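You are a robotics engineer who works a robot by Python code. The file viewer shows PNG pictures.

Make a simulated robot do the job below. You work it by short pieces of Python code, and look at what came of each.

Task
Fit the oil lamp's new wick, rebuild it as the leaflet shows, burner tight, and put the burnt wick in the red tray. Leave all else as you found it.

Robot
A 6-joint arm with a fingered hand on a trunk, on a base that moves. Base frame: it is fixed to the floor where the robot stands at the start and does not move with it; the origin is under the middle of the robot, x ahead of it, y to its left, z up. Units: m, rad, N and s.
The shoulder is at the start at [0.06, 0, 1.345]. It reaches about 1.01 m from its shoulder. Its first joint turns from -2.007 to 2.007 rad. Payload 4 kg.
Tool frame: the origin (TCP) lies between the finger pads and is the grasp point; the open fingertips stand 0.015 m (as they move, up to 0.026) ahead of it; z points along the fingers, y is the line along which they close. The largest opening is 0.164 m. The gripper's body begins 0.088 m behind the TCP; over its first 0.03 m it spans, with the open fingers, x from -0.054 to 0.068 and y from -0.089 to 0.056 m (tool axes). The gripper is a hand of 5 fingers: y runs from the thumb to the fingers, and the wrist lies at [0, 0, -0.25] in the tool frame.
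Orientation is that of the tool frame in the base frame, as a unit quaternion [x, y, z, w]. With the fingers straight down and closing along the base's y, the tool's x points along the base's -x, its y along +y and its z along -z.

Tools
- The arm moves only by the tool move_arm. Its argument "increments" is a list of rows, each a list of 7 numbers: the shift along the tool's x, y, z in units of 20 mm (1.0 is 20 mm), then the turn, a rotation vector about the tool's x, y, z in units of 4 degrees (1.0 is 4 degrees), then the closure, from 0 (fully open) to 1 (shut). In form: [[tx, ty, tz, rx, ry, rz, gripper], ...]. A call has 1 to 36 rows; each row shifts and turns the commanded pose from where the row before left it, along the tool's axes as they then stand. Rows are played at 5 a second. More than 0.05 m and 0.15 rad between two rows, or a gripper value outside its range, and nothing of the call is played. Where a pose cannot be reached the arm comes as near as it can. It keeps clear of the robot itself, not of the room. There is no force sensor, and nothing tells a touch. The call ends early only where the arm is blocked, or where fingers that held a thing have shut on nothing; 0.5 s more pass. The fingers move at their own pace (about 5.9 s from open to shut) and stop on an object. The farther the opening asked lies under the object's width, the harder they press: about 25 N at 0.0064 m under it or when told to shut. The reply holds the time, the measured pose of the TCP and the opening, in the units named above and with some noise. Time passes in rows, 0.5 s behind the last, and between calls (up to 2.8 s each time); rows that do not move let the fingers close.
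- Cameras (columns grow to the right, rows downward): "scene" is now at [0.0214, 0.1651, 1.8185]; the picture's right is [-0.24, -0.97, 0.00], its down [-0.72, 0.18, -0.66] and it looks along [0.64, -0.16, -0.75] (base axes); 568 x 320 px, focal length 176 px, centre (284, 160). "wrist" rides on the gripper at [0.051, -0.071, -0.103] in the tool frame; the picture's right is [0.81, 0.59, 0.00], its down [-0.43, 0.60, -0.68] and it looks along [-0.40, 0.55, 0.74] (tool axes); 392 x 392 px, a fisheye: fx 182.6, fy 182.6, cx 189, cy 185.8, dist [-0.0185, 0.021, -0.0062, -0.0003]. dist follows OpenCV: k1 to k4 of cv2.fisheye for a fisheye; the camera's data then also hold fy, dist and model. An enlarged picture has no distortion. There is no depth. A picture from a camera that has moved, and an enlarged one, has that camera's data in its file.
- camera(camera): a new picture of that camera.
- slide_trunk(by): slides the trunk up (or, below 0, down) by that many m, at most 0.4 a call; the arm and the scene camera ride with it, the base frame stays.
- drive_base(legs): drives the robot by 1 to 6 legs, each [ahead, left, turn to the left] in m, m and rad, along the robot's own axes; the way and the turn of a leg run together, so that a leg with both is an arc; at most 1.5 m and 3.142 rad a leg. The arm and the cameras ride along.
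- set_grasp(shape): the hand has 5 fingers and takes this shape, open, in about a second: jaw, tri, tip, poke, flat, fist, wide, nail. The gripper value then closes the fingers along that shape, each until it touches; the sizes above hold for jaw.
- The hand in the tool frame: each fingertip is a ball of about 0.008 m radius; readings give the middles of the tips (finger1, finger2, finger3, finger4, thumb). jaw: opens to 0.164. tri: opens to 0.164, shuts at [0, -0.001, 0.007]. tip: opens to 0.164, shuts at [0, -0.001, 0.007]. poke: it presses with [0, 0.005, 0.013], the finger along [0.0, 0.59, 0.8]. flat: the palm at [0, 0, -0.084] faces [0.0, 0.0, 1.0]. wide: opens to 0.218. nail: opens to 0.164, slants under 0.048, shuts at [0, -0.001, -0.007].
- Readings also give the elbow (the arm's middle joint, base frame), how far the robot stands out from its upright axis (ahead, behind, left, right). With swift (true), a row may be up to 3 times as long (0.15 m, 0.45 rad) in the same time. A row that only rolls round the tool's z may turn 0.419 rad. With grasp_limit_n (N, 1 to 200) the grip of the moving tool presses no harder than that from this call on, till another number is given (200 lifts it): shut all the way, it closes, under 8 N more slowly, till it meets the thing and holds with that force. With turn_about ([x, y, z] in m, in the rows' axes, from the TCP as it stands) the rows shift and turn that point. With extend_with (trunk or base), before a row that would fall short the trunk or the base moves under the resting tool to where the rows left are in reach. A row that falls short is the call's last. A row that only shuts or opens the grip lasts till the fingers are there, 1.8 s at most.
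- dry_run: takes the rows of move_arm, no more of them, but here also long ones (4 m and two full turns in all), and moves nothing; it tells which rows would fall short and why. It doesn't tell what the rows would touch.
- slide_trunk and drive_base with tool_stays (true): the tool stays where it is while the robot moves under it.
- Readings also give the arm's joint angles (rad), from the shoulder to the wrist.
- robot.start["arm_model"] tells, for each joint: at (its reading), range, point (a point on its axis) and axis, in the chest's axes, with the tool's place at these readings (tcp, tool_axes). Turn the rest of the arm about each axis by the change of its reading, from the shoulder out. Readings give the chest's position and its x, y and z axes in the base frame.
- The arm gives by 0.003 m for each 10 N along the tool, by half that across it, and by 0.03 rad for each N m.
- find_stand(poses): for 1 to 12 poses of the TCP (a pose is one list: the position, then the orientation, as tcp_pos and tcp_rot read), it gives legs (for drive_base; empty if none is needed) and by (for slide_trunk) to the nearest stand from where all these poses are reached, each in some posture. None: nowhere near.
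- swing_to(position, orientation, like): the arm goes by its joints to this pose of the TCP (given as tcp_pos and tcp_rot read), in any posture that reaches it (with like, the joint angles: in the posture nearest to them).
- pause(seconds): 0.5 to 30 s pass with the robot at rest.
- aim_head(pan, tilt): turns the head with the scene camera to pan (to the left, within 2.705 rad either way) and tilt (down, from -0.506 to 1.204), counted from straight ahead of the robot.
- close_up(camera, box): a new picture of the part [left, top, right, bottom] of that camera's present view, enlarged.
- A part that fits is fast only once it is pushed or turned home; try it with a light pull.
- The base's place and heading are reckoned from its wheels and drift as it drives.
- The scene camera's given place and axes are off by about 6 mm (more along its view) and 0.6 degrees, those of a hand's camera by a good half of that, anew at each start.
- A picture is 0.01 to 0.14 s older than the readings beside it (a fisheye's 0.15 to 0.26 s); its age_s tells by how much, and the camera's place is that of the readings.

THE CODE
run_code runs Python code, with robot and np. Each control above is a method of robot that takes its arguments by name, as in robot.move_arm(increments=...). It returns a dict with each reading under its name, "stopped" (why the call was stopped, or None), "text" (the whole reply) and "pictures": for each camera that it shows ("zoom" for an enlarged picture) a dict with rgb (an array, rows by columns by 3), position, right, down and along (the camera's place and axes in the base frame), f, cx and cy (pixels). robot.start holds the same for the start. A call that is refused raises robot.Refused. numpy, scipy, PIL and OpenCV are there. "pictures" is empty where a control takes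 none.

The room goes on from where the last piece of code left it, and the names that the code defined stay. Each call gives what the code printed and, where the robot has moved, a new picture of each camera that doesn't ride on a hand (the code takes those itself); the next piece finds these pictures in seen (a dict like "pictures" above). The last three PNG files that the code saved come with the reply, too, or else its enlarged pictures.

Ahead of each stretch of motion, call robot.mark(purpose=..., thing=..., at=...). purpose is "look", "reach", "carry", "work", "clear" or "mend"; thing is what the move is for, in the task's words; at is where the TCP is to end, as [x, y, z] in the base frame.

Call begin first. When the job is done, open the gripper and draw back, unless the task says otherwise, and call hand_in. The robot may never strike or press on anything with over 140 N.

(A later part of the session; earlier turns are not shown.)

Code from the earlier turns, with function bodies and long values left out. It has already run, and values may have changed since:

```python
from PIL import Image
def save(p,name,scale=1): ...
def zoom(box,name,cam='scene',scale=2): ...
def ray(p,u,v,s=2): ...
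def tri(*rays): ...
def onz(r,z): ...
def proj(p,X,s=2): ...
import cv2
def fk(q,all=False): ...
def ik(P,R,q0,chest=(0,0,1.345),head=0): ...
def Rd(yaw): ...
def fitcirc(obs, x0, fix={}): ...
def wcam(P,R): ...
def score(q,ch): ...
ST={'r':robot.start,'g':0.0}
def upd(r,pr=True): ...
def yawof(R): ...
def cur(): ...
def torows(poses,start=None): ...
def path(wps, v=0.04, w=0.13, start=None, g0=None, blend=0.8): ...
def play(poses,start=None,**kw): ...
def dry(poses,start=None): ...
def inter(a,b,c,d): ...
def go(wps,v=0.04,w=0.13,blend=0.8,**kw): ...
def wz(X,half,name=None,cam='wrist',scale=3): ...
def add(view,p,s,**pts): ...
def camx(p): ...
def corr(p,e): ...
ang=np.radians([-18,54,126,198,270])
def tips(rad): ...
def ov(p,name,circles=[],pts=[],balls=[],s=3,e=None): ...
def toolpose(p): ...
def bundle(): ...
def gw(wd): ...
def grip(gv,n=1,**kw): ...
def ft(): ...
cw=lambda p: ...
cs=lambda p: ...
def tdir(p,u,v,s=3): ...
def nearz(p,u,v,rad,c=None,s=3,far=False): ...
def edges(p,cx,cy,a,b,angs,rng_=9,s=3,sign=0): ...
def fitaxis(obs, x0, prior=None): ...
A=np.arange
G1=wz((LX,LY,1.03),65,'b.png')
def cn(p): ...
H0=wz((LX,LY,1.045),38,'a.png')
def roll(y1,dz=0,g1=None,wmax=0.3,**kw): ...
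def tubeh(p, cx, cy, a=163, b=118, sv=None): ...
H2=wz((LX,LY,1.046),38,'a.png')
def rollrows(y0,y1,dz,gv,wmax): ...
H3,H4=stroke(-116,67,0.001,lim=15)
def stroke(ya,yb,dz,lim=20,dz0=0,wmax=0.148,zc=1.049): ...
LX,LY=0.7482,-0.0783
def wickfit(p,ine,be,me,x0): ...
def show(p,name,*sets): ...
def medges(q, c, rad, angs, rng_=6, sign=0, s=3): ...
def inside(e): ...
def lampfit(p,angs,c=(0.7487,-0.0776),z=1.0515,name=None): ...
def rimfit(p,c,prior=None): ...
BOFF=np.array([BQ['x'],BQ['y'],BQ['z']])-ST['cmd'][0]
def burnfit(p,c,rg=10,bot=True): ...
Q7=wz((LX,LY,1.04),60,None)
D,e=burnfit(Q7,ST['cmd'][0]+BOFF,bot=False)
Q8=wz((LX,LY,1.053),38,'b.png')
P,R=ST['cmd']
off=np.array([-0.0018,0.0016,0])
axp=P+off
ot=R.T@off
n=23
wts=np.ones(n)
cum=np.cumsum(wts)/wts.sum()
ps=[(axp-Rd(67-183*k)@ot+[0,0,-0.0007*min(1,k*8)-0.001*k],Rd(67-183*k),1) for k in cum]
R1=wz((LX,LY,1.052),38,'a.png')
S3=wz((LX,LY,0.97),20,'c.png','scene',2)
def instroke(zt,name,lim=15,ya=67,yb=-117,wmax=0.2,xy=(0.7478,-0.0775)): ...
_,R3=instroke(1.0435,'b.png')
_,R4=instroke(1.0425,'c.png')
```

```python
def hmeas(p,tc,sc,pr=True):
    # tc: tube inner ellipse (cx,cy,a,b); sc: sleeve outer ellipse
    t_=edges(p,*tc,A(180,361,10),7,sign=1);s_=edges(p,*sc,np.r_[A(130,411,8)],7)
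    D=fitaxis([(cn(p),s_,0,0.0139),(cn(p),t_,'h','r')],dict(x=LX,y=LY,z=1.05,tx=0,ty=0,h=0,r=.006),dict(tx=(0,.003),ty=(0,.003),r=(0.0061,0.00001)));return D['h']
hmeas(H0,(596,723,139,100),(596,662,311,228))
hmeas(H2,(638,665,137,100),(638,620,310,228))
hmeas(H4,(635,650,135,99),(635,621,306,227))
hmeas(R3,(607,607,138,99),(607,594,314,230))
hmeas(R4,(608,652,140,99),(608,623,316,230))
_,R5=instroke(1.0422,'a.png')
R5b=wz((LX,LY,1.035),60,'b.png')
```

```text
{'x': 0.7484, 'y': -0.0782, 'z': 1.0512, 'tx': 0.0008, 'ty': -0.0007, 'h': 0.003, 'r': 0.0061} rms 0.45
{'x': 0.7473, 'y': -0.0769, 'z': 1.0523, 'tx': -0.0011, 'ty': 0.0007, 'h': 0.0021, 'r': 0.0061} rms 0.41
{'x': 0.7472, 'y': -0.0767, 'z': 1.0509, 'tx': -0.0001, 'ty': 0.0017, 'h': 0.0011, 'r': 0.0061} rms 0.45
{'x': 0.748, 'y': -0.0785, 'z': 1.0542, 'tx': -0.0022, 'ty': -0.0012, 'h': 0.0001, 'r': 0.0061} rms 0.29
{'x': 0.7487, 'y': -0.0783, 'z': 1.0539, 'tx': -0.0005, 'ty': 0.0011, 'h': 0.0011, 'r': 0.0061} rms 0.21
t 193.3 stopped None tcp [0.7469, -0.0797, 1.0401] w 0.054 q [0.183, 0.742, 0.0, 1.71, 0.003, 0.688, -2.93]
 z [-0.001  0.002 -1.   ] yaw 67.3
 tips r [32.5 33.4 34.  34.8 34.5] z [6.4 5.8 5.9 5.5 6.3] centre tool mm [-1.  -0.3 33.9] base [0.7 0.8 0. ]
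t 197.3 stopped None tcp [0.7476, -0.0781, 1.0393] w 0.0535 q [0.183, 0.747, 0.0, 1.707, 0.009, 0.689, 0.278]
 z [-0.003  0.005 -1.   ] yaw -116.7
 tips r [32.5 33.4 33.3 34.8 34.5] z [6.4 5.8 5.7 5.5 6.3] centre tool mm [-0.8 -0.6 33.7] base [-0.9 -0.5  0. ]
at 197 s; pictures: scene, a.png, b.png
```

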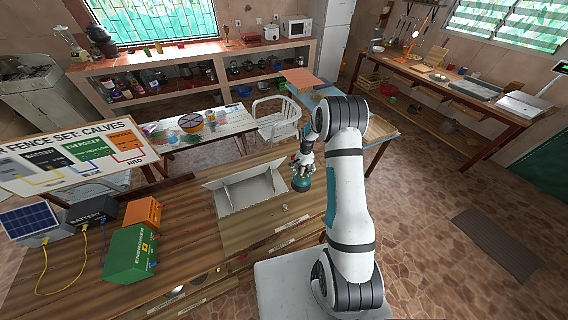

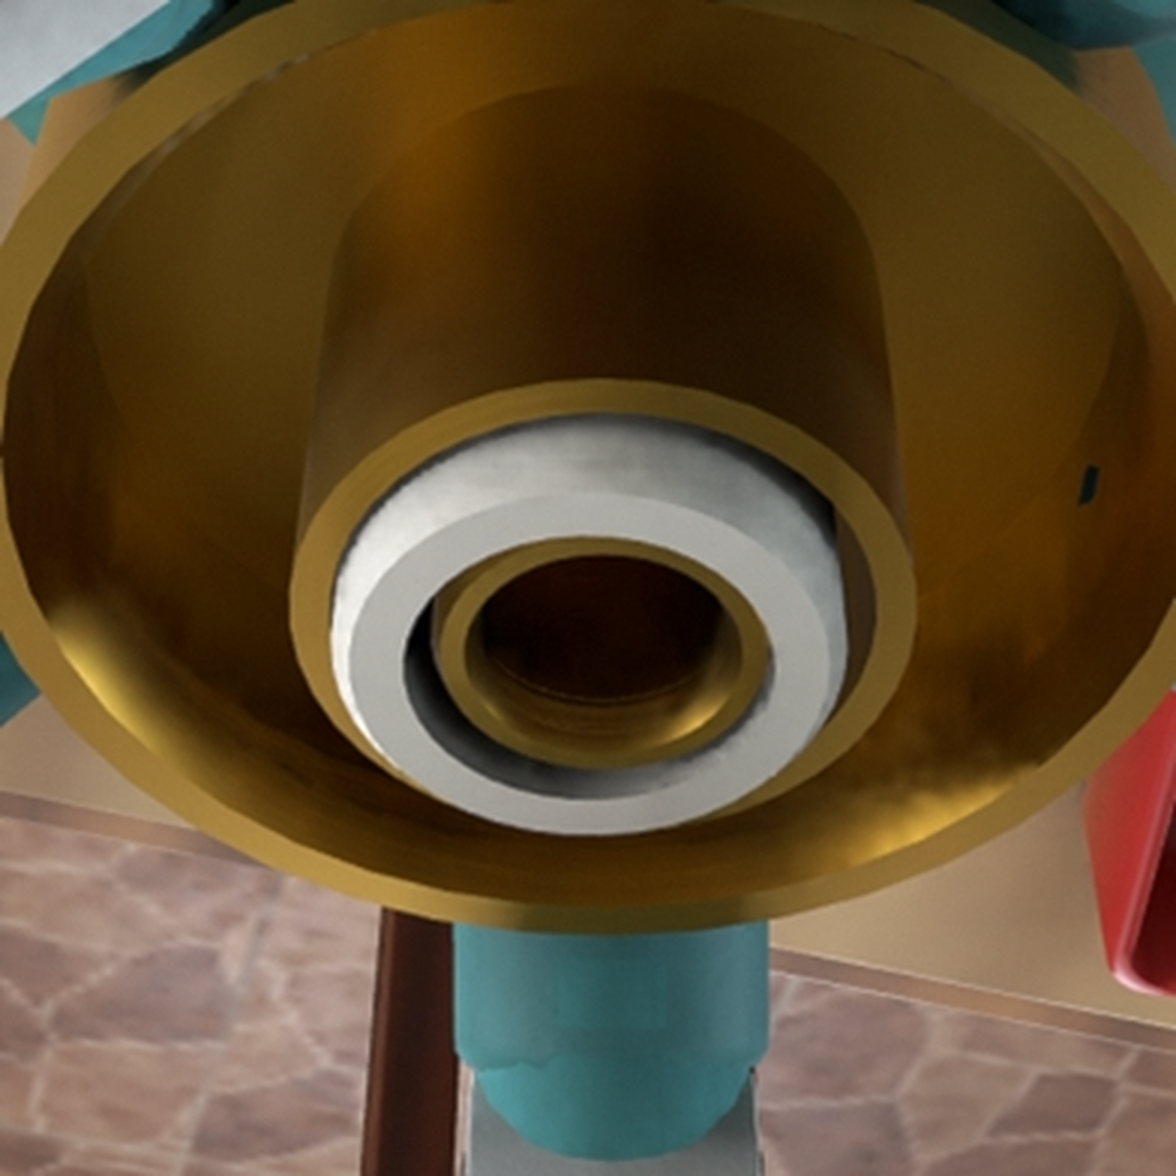

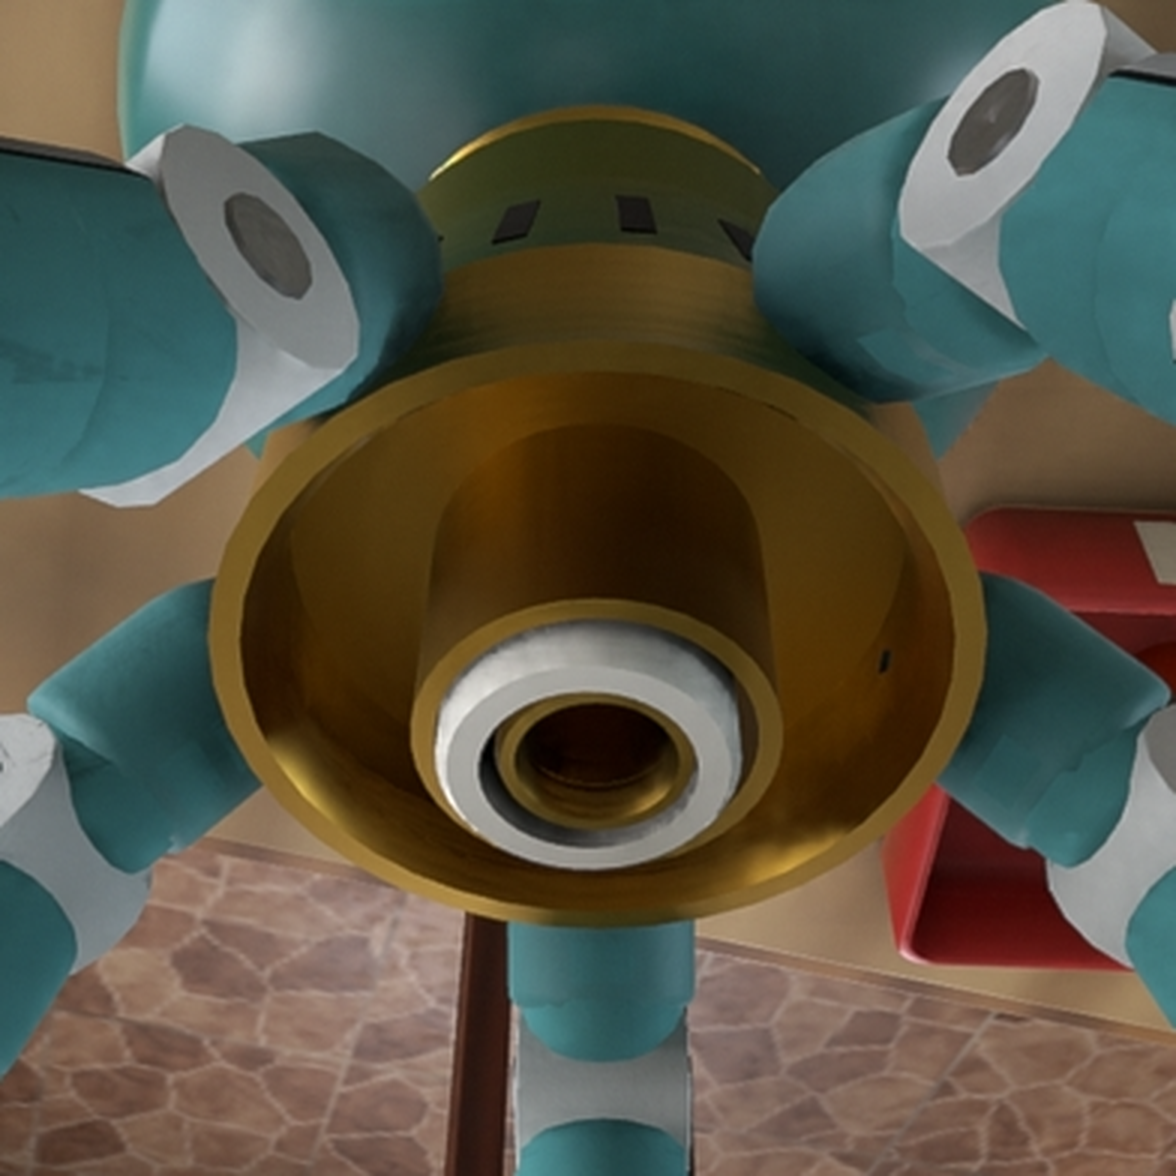

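```python
print(hmeas(R5,(603,653,139,99),(603,609,314,230)),hmeas(H0,(596,723,139,100),(596,662,311,228)))
T0,R6=instroke(1.0415,'x.png',lim=20,ya=69,yb=-83)
T1=wz((LX,LY,1.0375),60,None)
def strip(ps,name):
    ims=[]
    for p in ps:
        k=600/p['f'];M=np.array([[k*2,0,(196+0.0)*2-p['cx']*k*2],[0,k*2,520-p['cy']*k*2]]);ims.append(cv2.warpAffine(p['rgb'].astype(np.uint8),M,(784,700),flags=cv2.INTER_CUBIC))
    Image.fromarray(np.hstack(ims)).save(name)
strip([T0,T1],'a.png');print(ST['r']['fingertips'])
```

```text
{'x': 0.748, 'y': -0.079, 'z': 1.0532, 'tx': -0.0024, 'ty': -0.0012, 'h': 0.0021, 'r': 0.0061} rms 0.28
{'x': 0.7484, 'y': -0.0782, 'z': 1.0512, 'tx': 0.0008, 'ty': -0.0007, 'h': 0.003, 'r': 0.0061} rms 0.45
0.00212247775987535 0.003035644273802002
t 202.6 stopped None tcp [0.7474, -0.0781, 1.0375] w 0.0528 q [0.183, 0.745, 0.0, 1.712, 0.003, 0.682, -2.967]
 z [ 0.002  0.001 -1.   ] yaw 69.2
 tips r [32.5 33.4 34.2 34.5 32.7] z [6.4 5.8 6.3 6.2 5.9] centre tool mm [-0.9  0.5 33.5] base [-0.1  1.   0. ]
t 206.0 stopped None tcp [0.7473, -0.0785, 1.0368] w 0.0527 q [0.183, 0.749, 0.0, 1.709, 0.002, 0.686, -0.309]
 z [-0.004  0.001 -1.   ] yaw -82.9
 tips r [33.6 33.6 32.7 33.8 32.7] z [6.  6.5 6.4 5.7 5.9] centre tool mm [ 0.1  0.  33.3] base [0.  0.1 0. ]
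[[0.0318, -0.0109, 0.006], [0.0213, 0.026, 0.0065], [-0.0178, 0.0274, 0.0064], [-0.0326, -0.0089, 0.0057], [0.0007, -0.0327, 0.0059]]
at 206 s; pictures: scene, x.png, a.png
```

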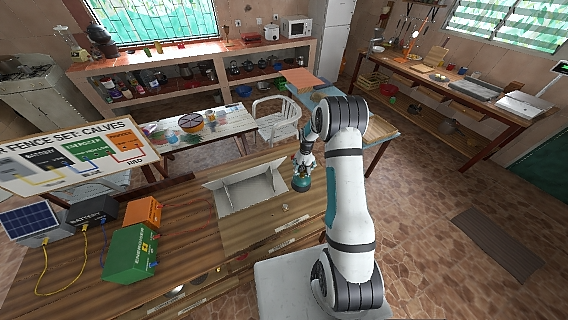

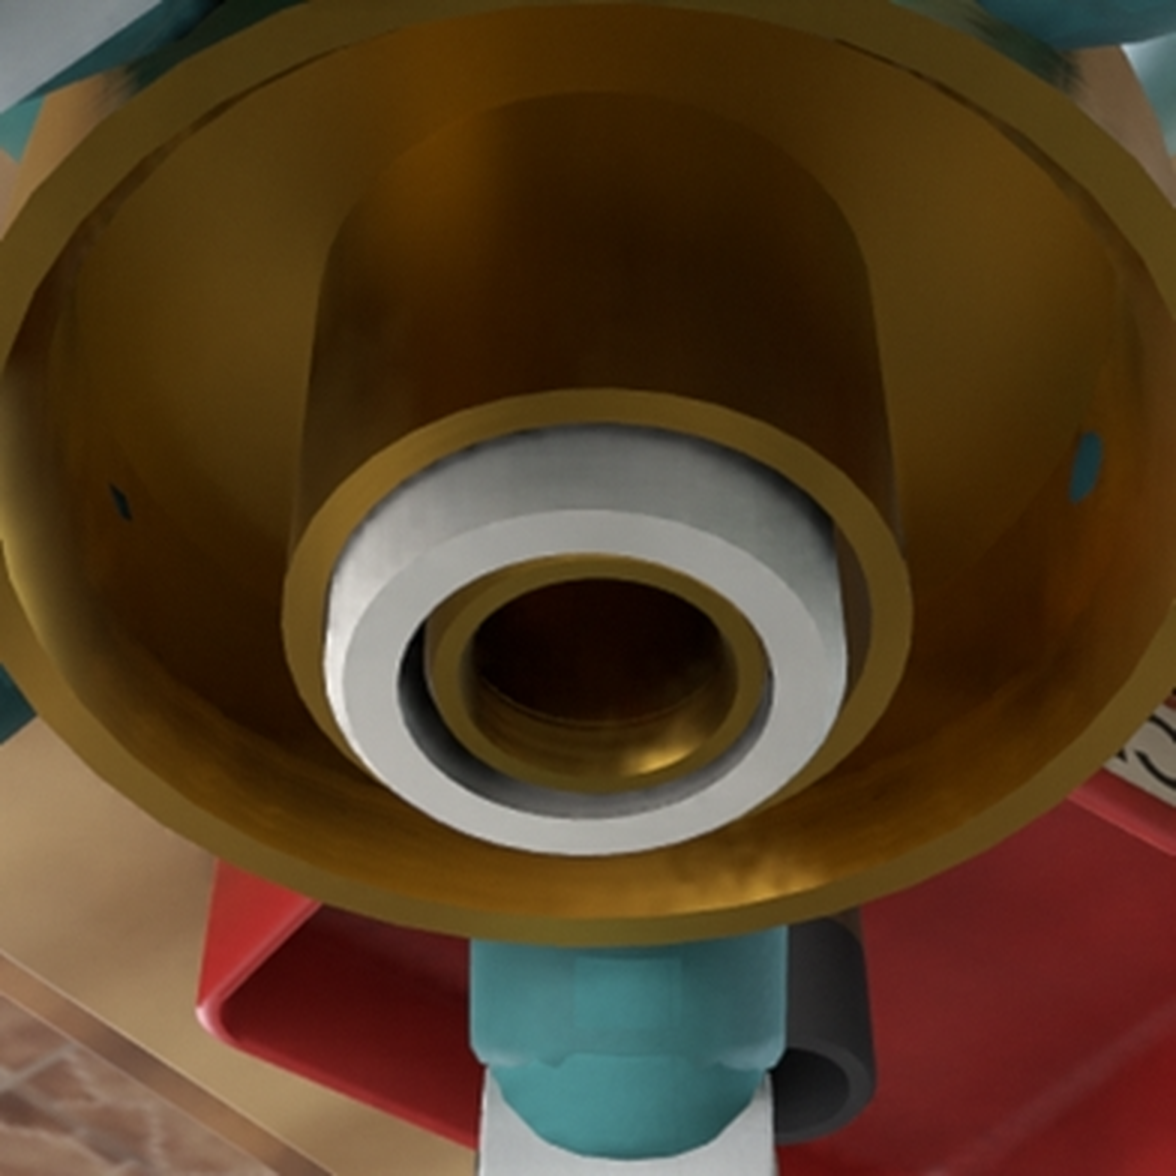

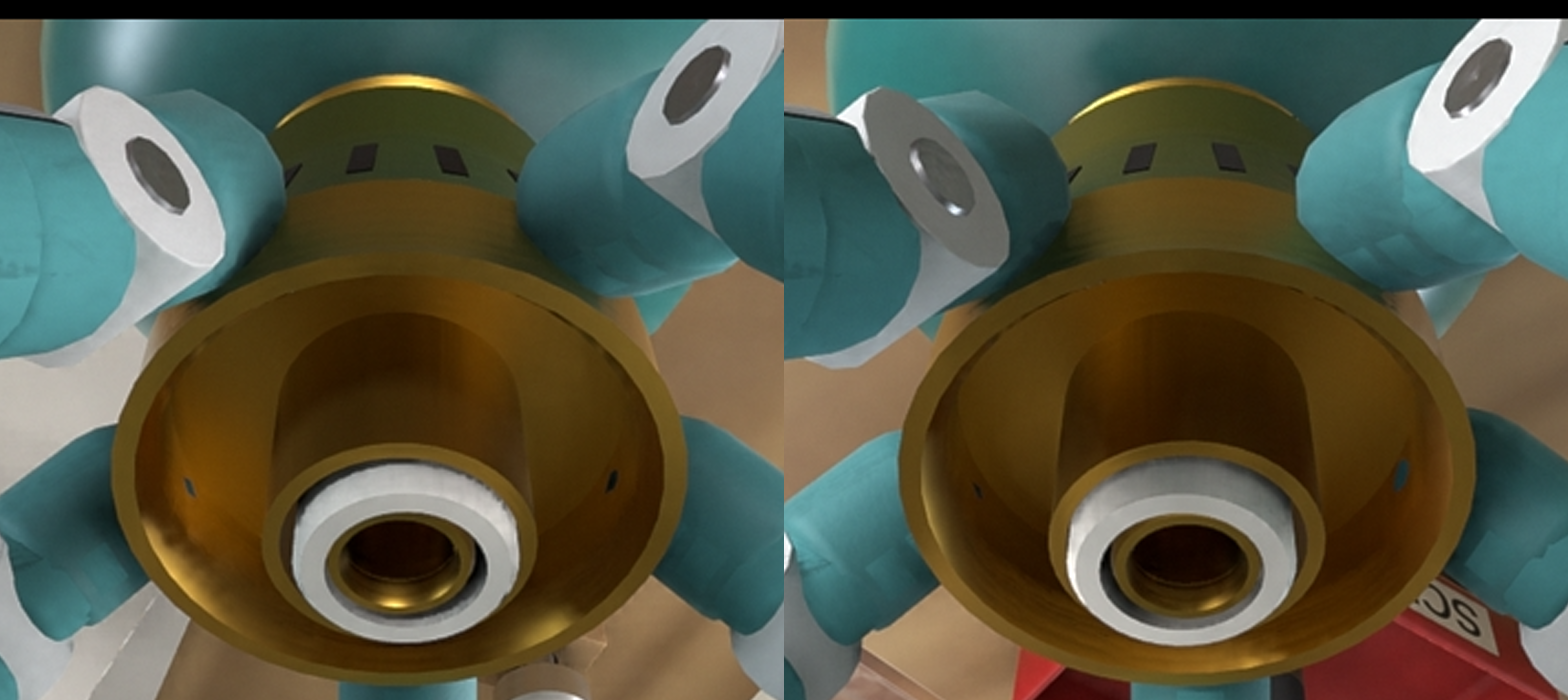

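```python
def twist():
    T=np.array(ST['r']['fingertips']);a=np.degrees(np.arctan2(T[:,1],T[:,0])-ang);a=(a+180)%360-180;print(' twist',a.round(1),a.mean().round(2),'yaw lag',round(yawof(cur()[1])-yawof(ST['cmd'][1]),2))
twist();print(hmeas(R6,(598,676,139,98),(598,617,316,229)))
roll(-103,0,wmax=0.07);ft();twist()
T2=wz((LX,LY,1.0375),60,None);R7=wz((LX,LY,1.0485),38,'b.png');strip([T1,T2],'a.png')
```

```text
twist [-0.9 -3.3 -3.  -2.7  1.2] -1.75 yaw lag 0.06
{'x': 0.7491, 'y': -0.0782, 'z': 1.0533, 'tx': -0.001, 'ty': -0.001, 'h': 0.003, 'r': 0.0061} rms 0.52
0.002958355426343414
t 207.6 stopped None tcp [0.748, -0.0786, 1.0368] w 0.053 q [0.183, 0.749, 0.0, 1.709, 0.003, 0.686, 0.019]
 z [-0.003  0.    -1.   ] yaw -101.8
 tips r [33.6 34.  34.4 33.3 32.7] z [6.5 5.8 6.1 5.7 5.9] centre tool mm [ 0.1  0.8 33.6] base [ 0.8 -0.1  0. ]
 twist [-3.3 -3.6 -5.8 -4.3  1.2] -3.16 yaw lag 1.23
at 208 s; pictures: scene, b.png, a.png
```

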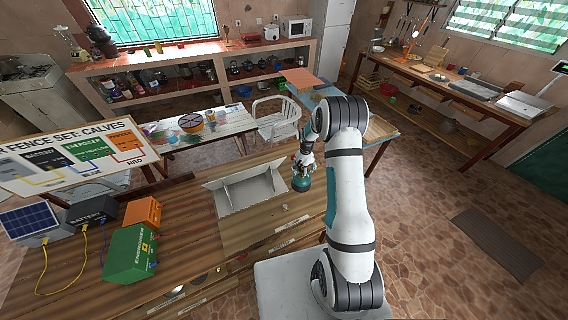

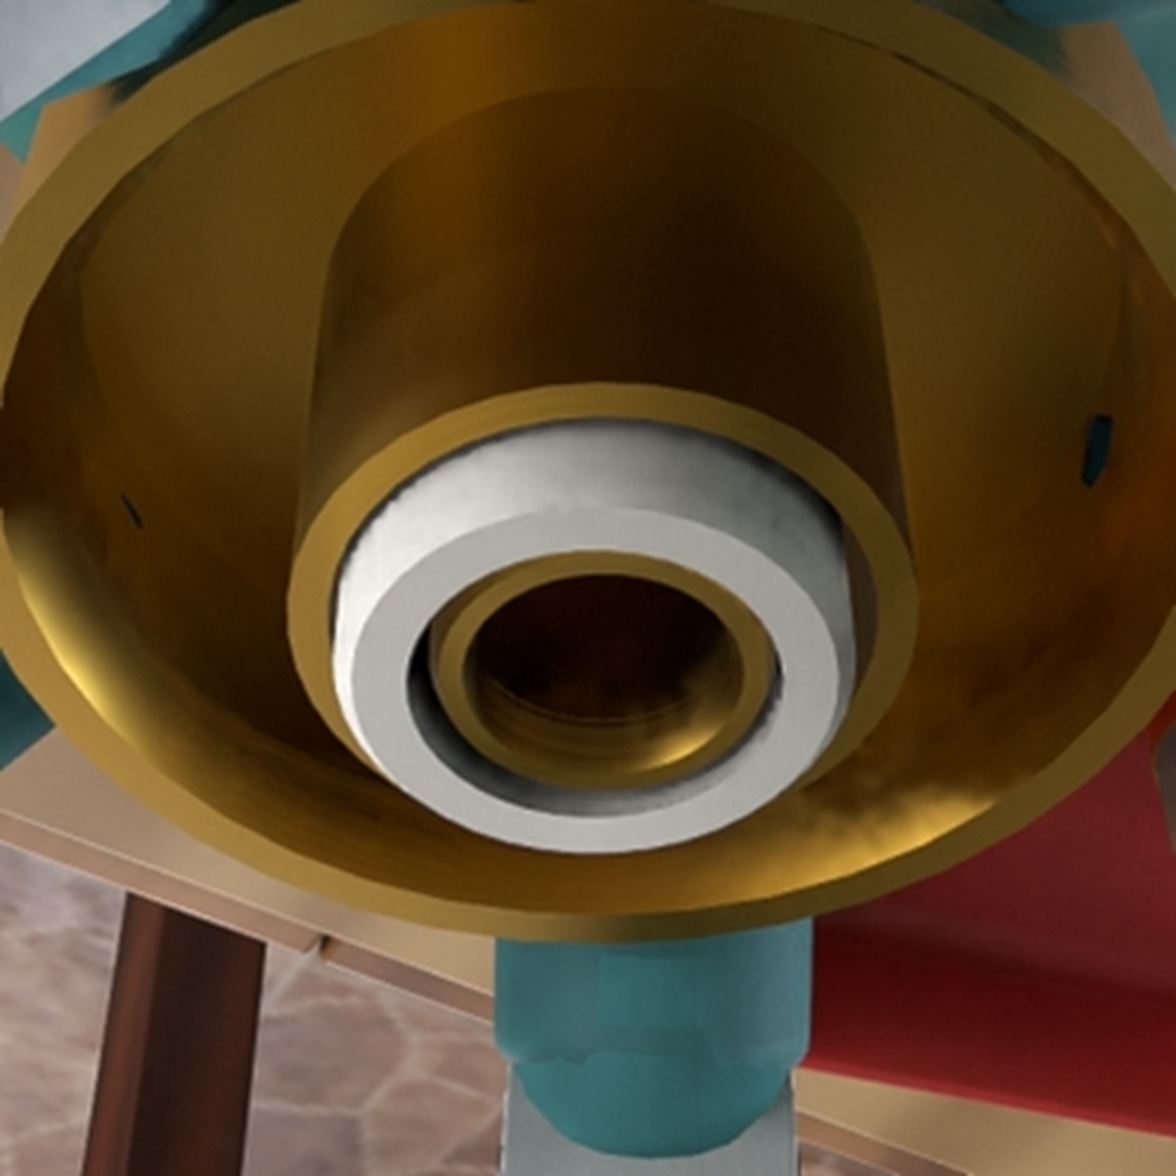

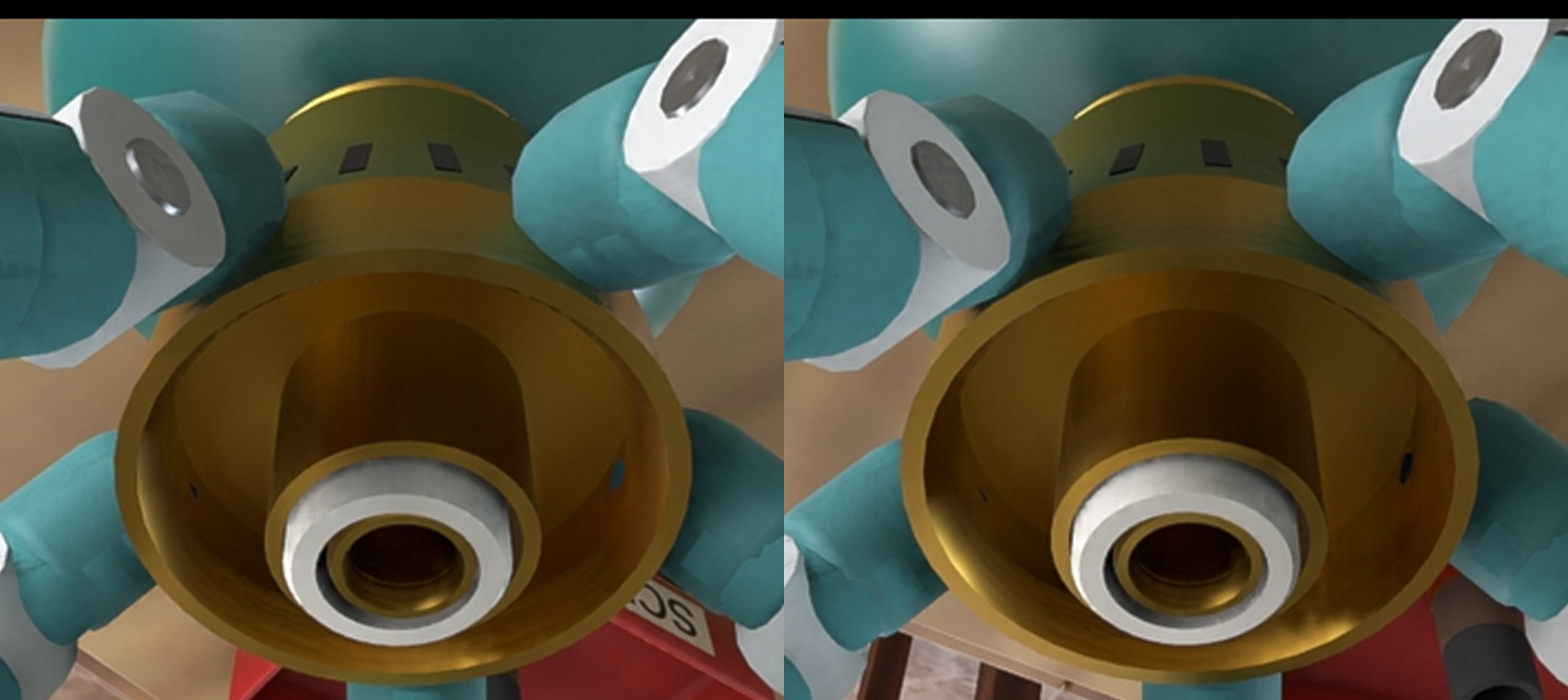

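```python
print(hmeas(R7,(603,673,140,98),(603,611,316,229)))
roll(-113,0,wmax=0.05);ft();twist()
T3=wz((LX,LY,1.0375),60,None);R8=wz((LX,LY,1.0485),38,'b.png');strip([T2,T3,G1],'a.png');S4=wz((LX,LY,0.97),20,'c.png','scene',2)
```

```text
{'x': 0.7488, 'y': -0.0783, 'z': 1.0532, 'tx': -0.0014, 'ty': -0.0005, 'h': 0.003, 'r': 0.0061} rms 0.46
0.0030481561110322513
t 209.3 stopped None tcp [0.7482, -0.078, 1.0368] w 0.0528 q [0.18, 0.749, 0.0, 1.707, -0.003, 0.684, 0.204]
 z [-0.004 -0.001 -1.   ] yaw -111.9
 tips r [32.4 32.1 33.8 34.5 32.7] z [6.2 6.1 6.4 6.4 5.9] centre tool mm [-1.2 -0.  33.1] base [-0.5 -1.1  0. ]
 twist [0.7 3.2 0.2 0.7 1.2] 1.23 yaw lag 1.08
at 209 s; pictures: scene, b.png, c.png
```

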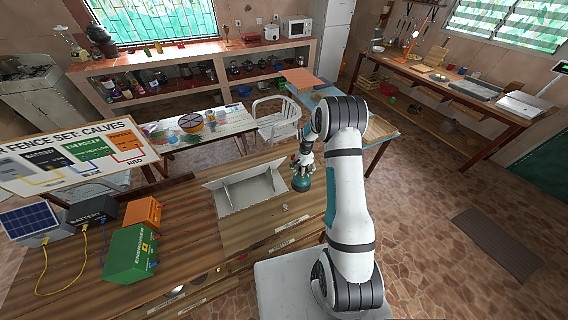

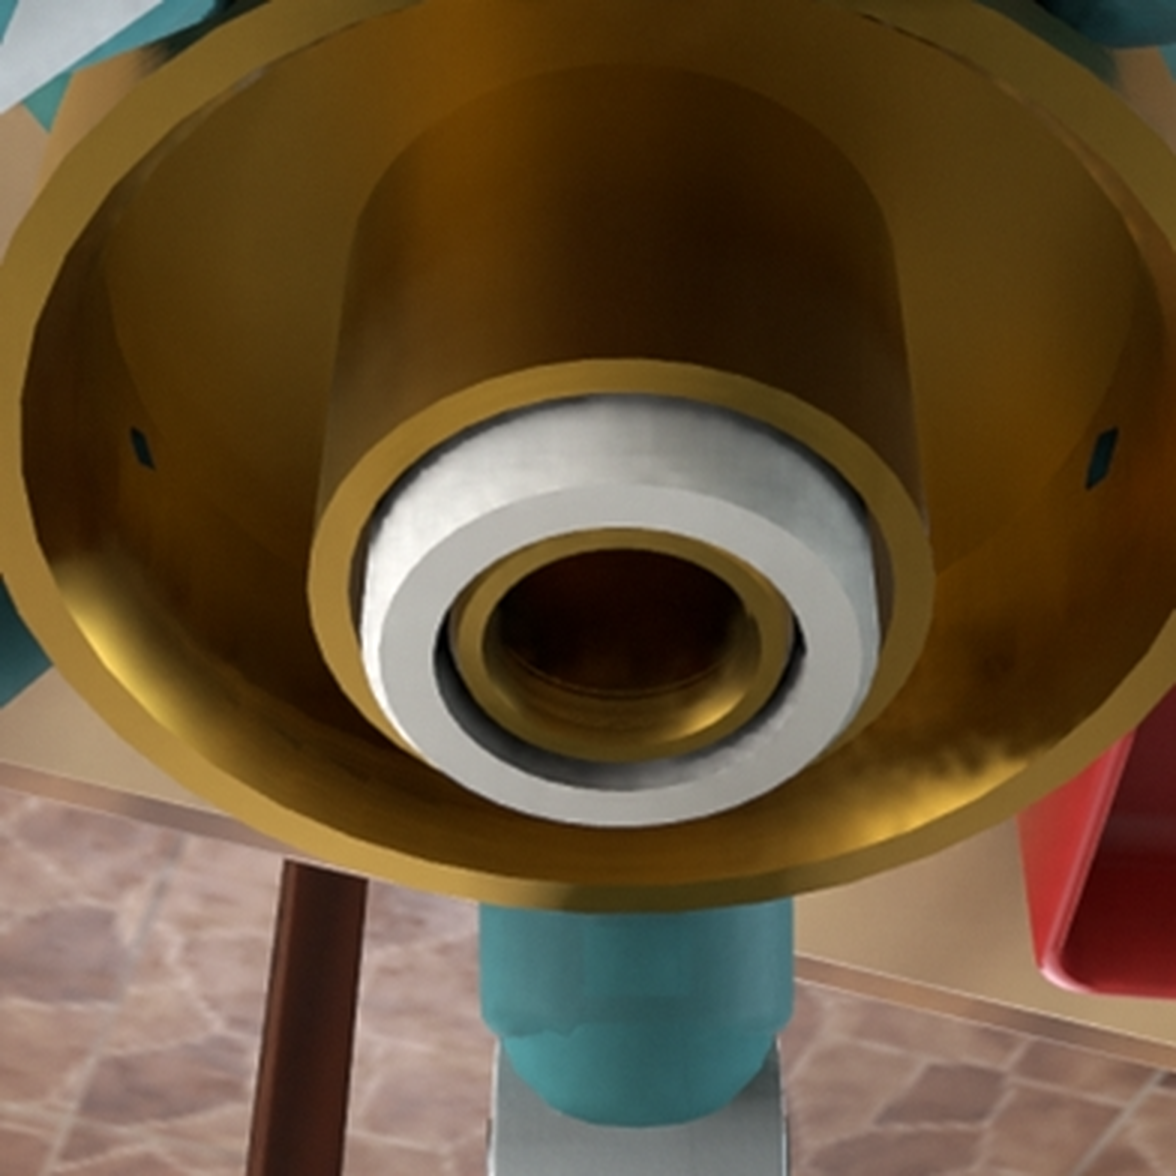

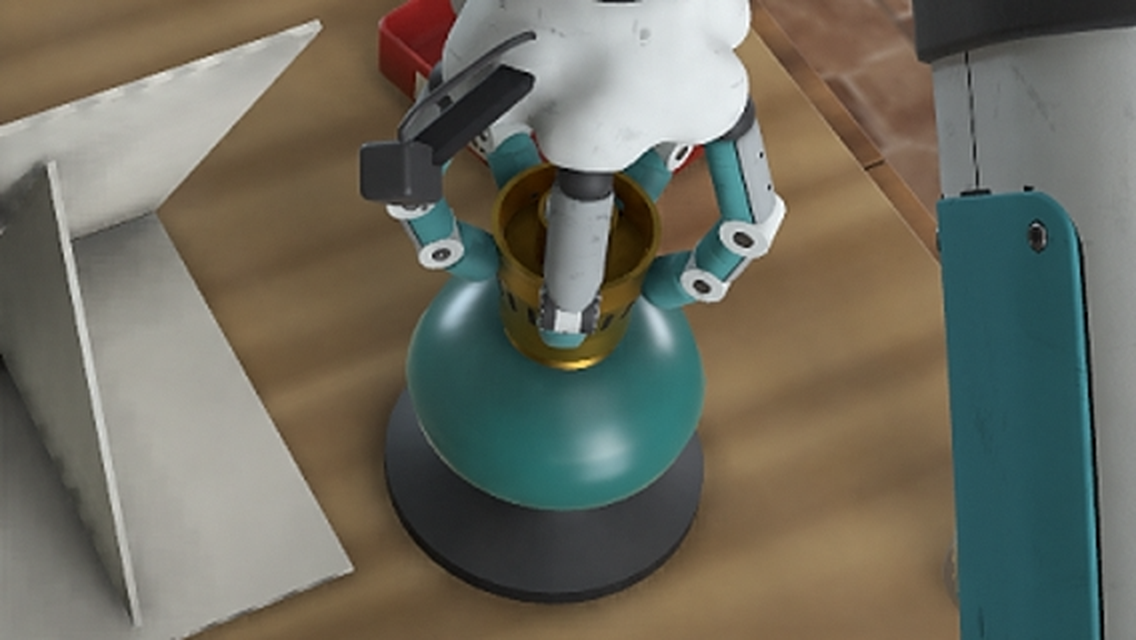

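```python
print(hmeas(R8,(622,647,140,98),(621,588,315,230)))
strip([T2,T3],'a.png')
a=S3['rgb'].astype(float);b=S4['rgb'].astype(float);print(S3['cx'],S4['cx'],S3['cy'],S4['cy'])
Image.fromarray(np.clip(128+2*(a-b),0,255).astype(np.uint8)).resize((1704,960),Image.LANCZOS).save('b.png')
strip([H0,G1],'c.png')
print(ST['cmd'][0],ST['r']['text'])
```

```text
{'x': 0.7477, 'y': -0.0795, 'z': 1.0532, 'tx': -0.0001, 'ty': 0.0008, 'h': 0.003, 'r': 0.0061} rms 0.27
0.0030135667819514065
136.0 136.0 40.0 40.0
[ 0.7478    -0.0775     1.0406694] time: 209.3
tcp_pos: [0.7482, -0.078, 1.0368]
tcp_rot: [0.829, 0.56, -0.002, -0.001]
grip_width: 0.0528
shape: jaw
fingertips: [[0.0309, -0.0096, 0.0062], [0.0174, 0.027, 0.0061], [-0.02, 0.0273, 0.0064], [-0.0327, -0.0111, 0.0064], [0.0007, -0.0327, 0.0059]]
joint angles: [0.18, 0.749, 0.0, 1.707, -0.003, 0.684, 0.204]
elbow: [0.4651, -0.026, 1.5772]
joints allow a turn about the tool's z of: [2.793, -3.142]
trunk travel left (down, up): [-0.873, 0.117]
robot x, y, heading: [0.1427, 0.02, 0.004]
stands out: [0.681, 0.341, 0.308, 0.308]
chest position: [0.1441, 0.0212, 1.3456]
chest axes: [[1.0, -0.0001, -0.002], [0.0001, 1.0, -0.0005], [0.002, 0.0005, 1.0]]
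head pan, tilt: [-0.246, 0.843]
at 209 s; pictures: a.png, b.png, c.png
```

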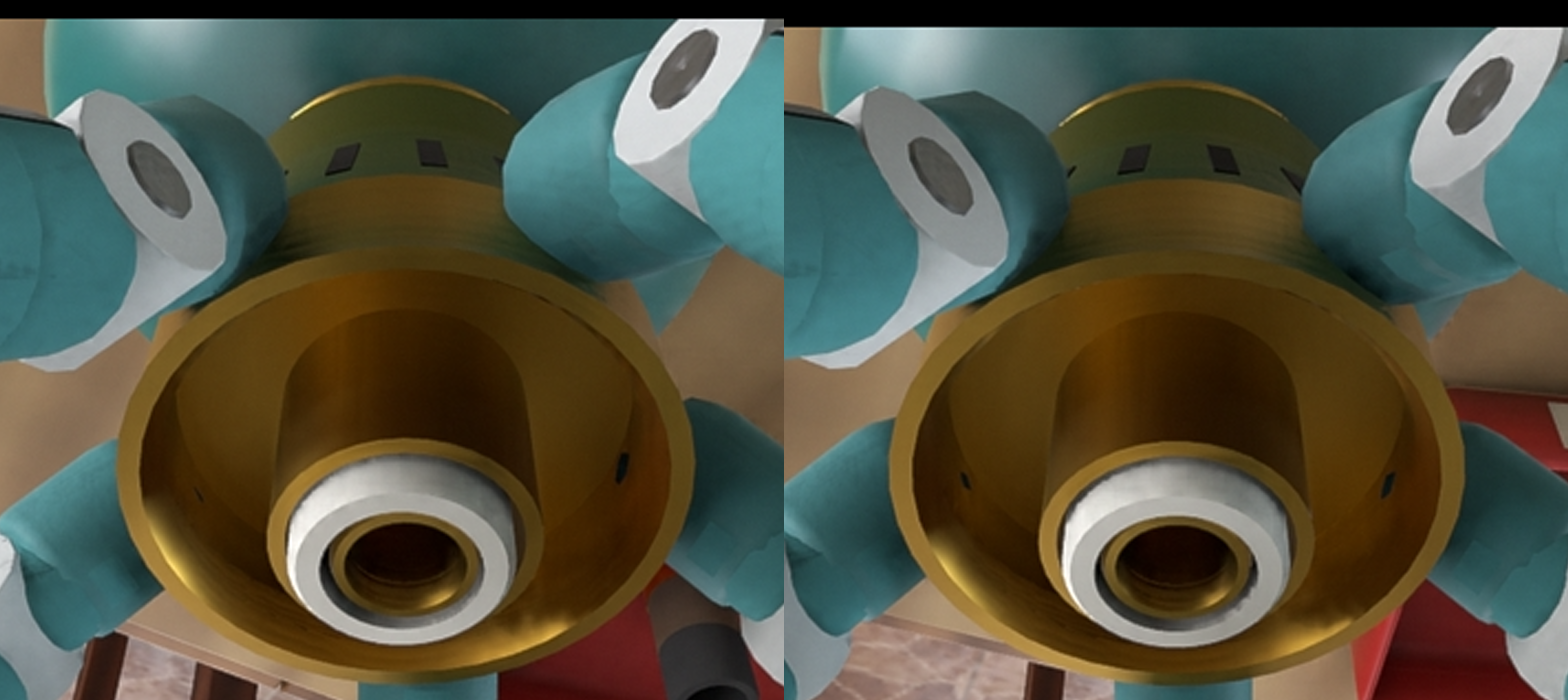

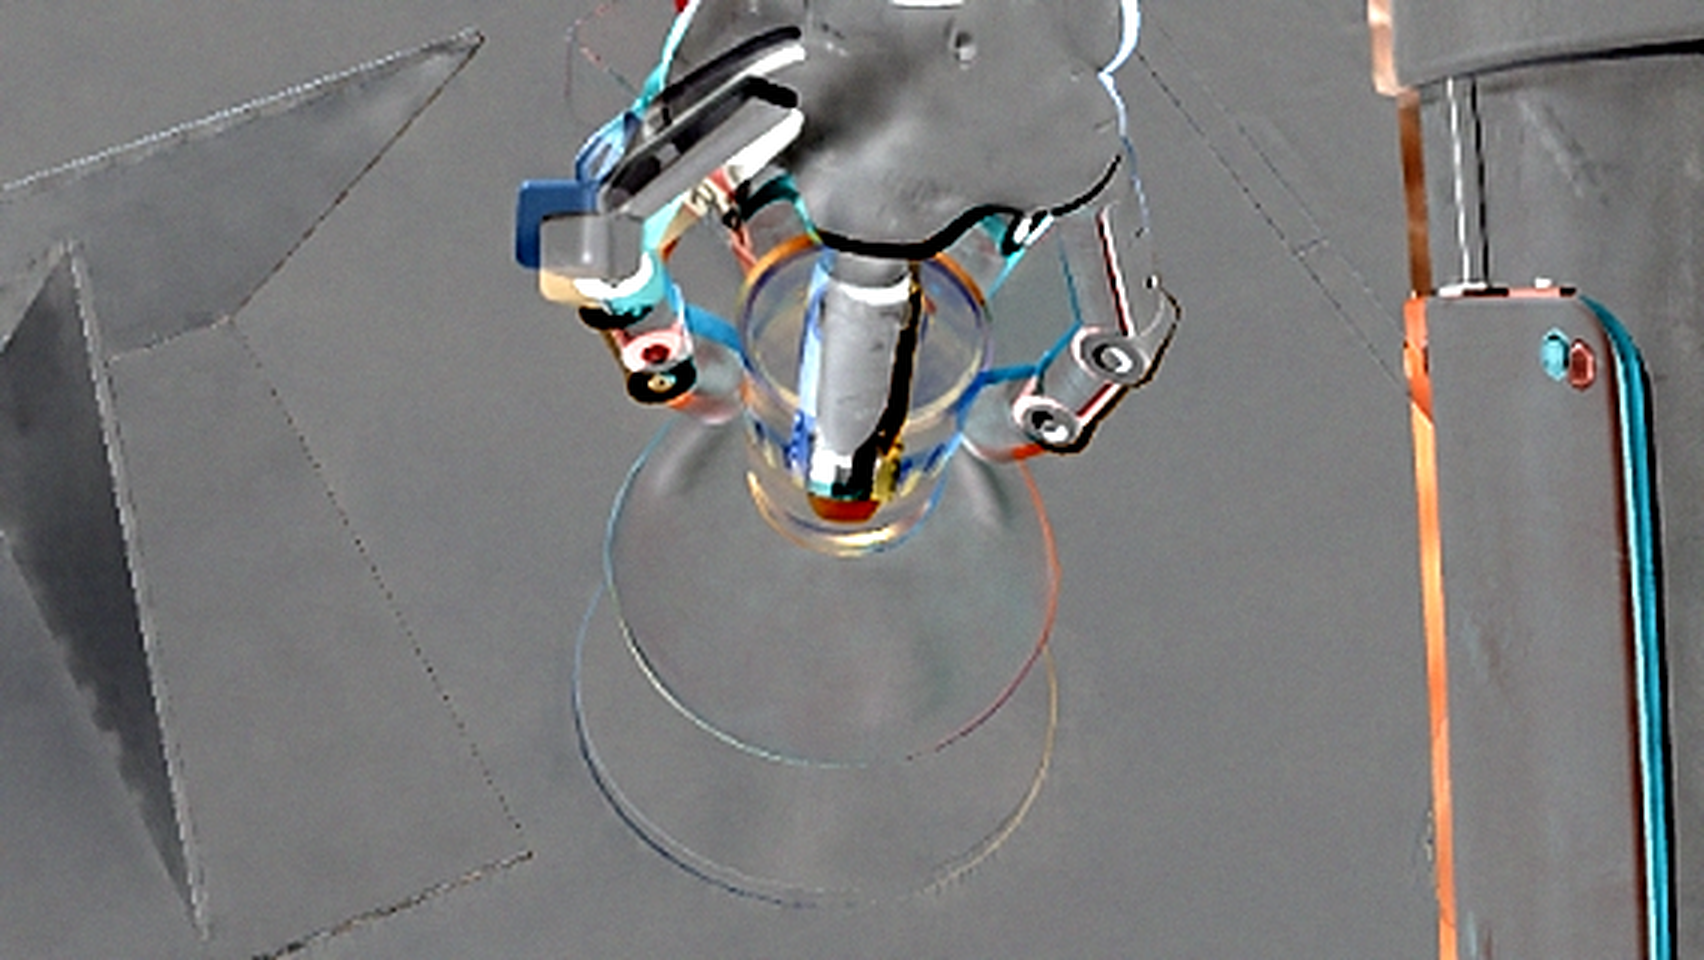

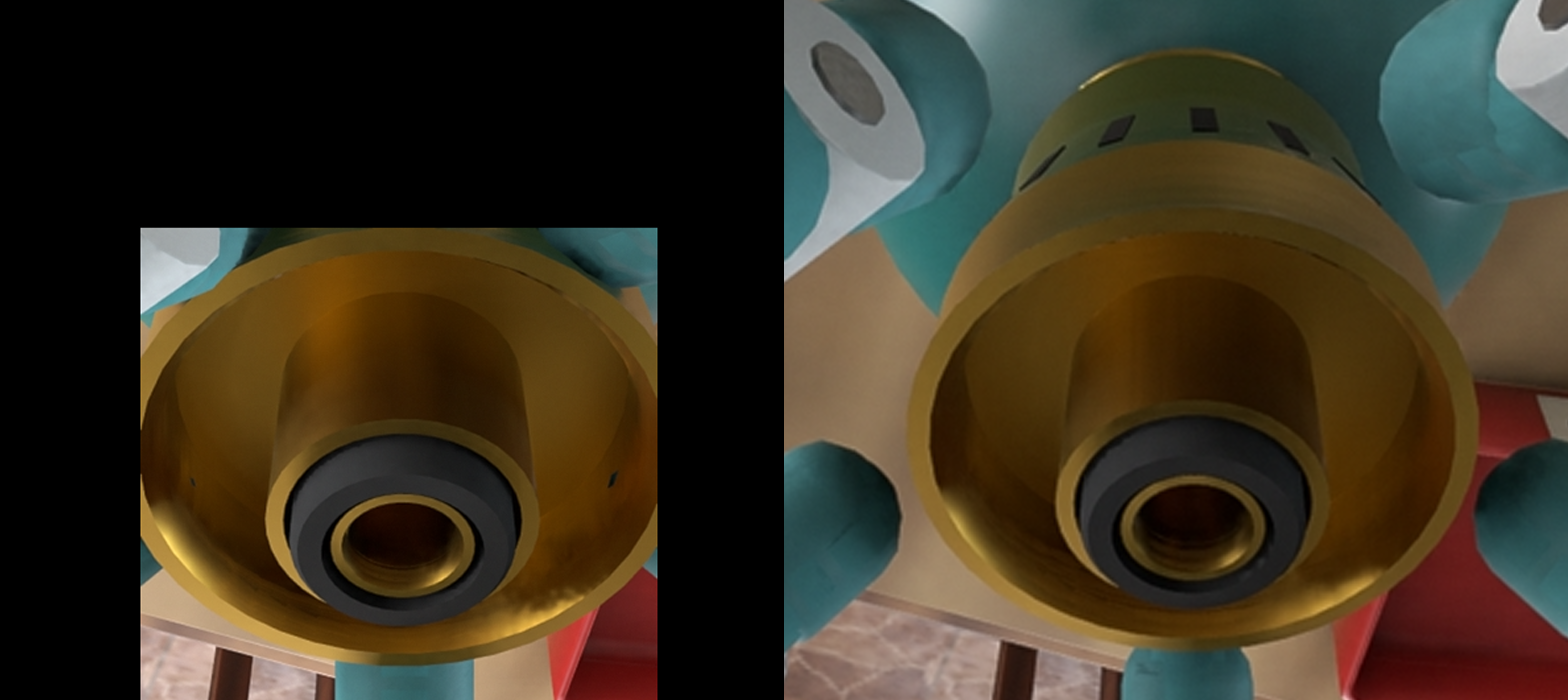

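```python
P,R=ST['cmd']
play([(P+[0,0,-0.002*k],R,1) for k in (1,2,3)]+[(P+[0,0,-0.006],Rd(-113-1.25*k),1) for k in (1,2,3,4)],start=ST['cmd']);ft();twist()
T4=wz((LX,LY,1.0375),60,None);R9=wz((LX,LY,1.0485),38,'b.png');strip([T3,T4],'a.png');S5=wz((LX,LY,0.97),20,None,'scene',2)
Image.fromarray(np.clip(128+2*(S4['rgb'].astype(float)-S5['rgb']),0,255).astype(np.uint8)).resize((1136,640),Image.LANCZOS).save('c.png')
```

```text
t 211.2 stopped None tcp [0.7481, -0.0783, 1.037] w 0.0533 q [0.182, 0.752, 0.0, 1.705, 0.0, 0.681, 0.272]
 z [ 0.001 -0.002 -1.   ] yaw -116.0
 err mm [ 0.3 -0.8  2.3] deg [-0.1  -0.06  2.01]
 tips r [32.8 32.9 33.3 34.1 32.7] z [6.1 6.1 5.9 5.4 5.9] centre tool mm [-0.6  0.1 33.2] base [-0.2 -0.6  0. ]
 twist [-1.4 -0.7 -2.3 -2.5  1.2] -1.15 yaw lag 2.01
at 211 s; pictures: scene, b.png, a.png, c.png
```

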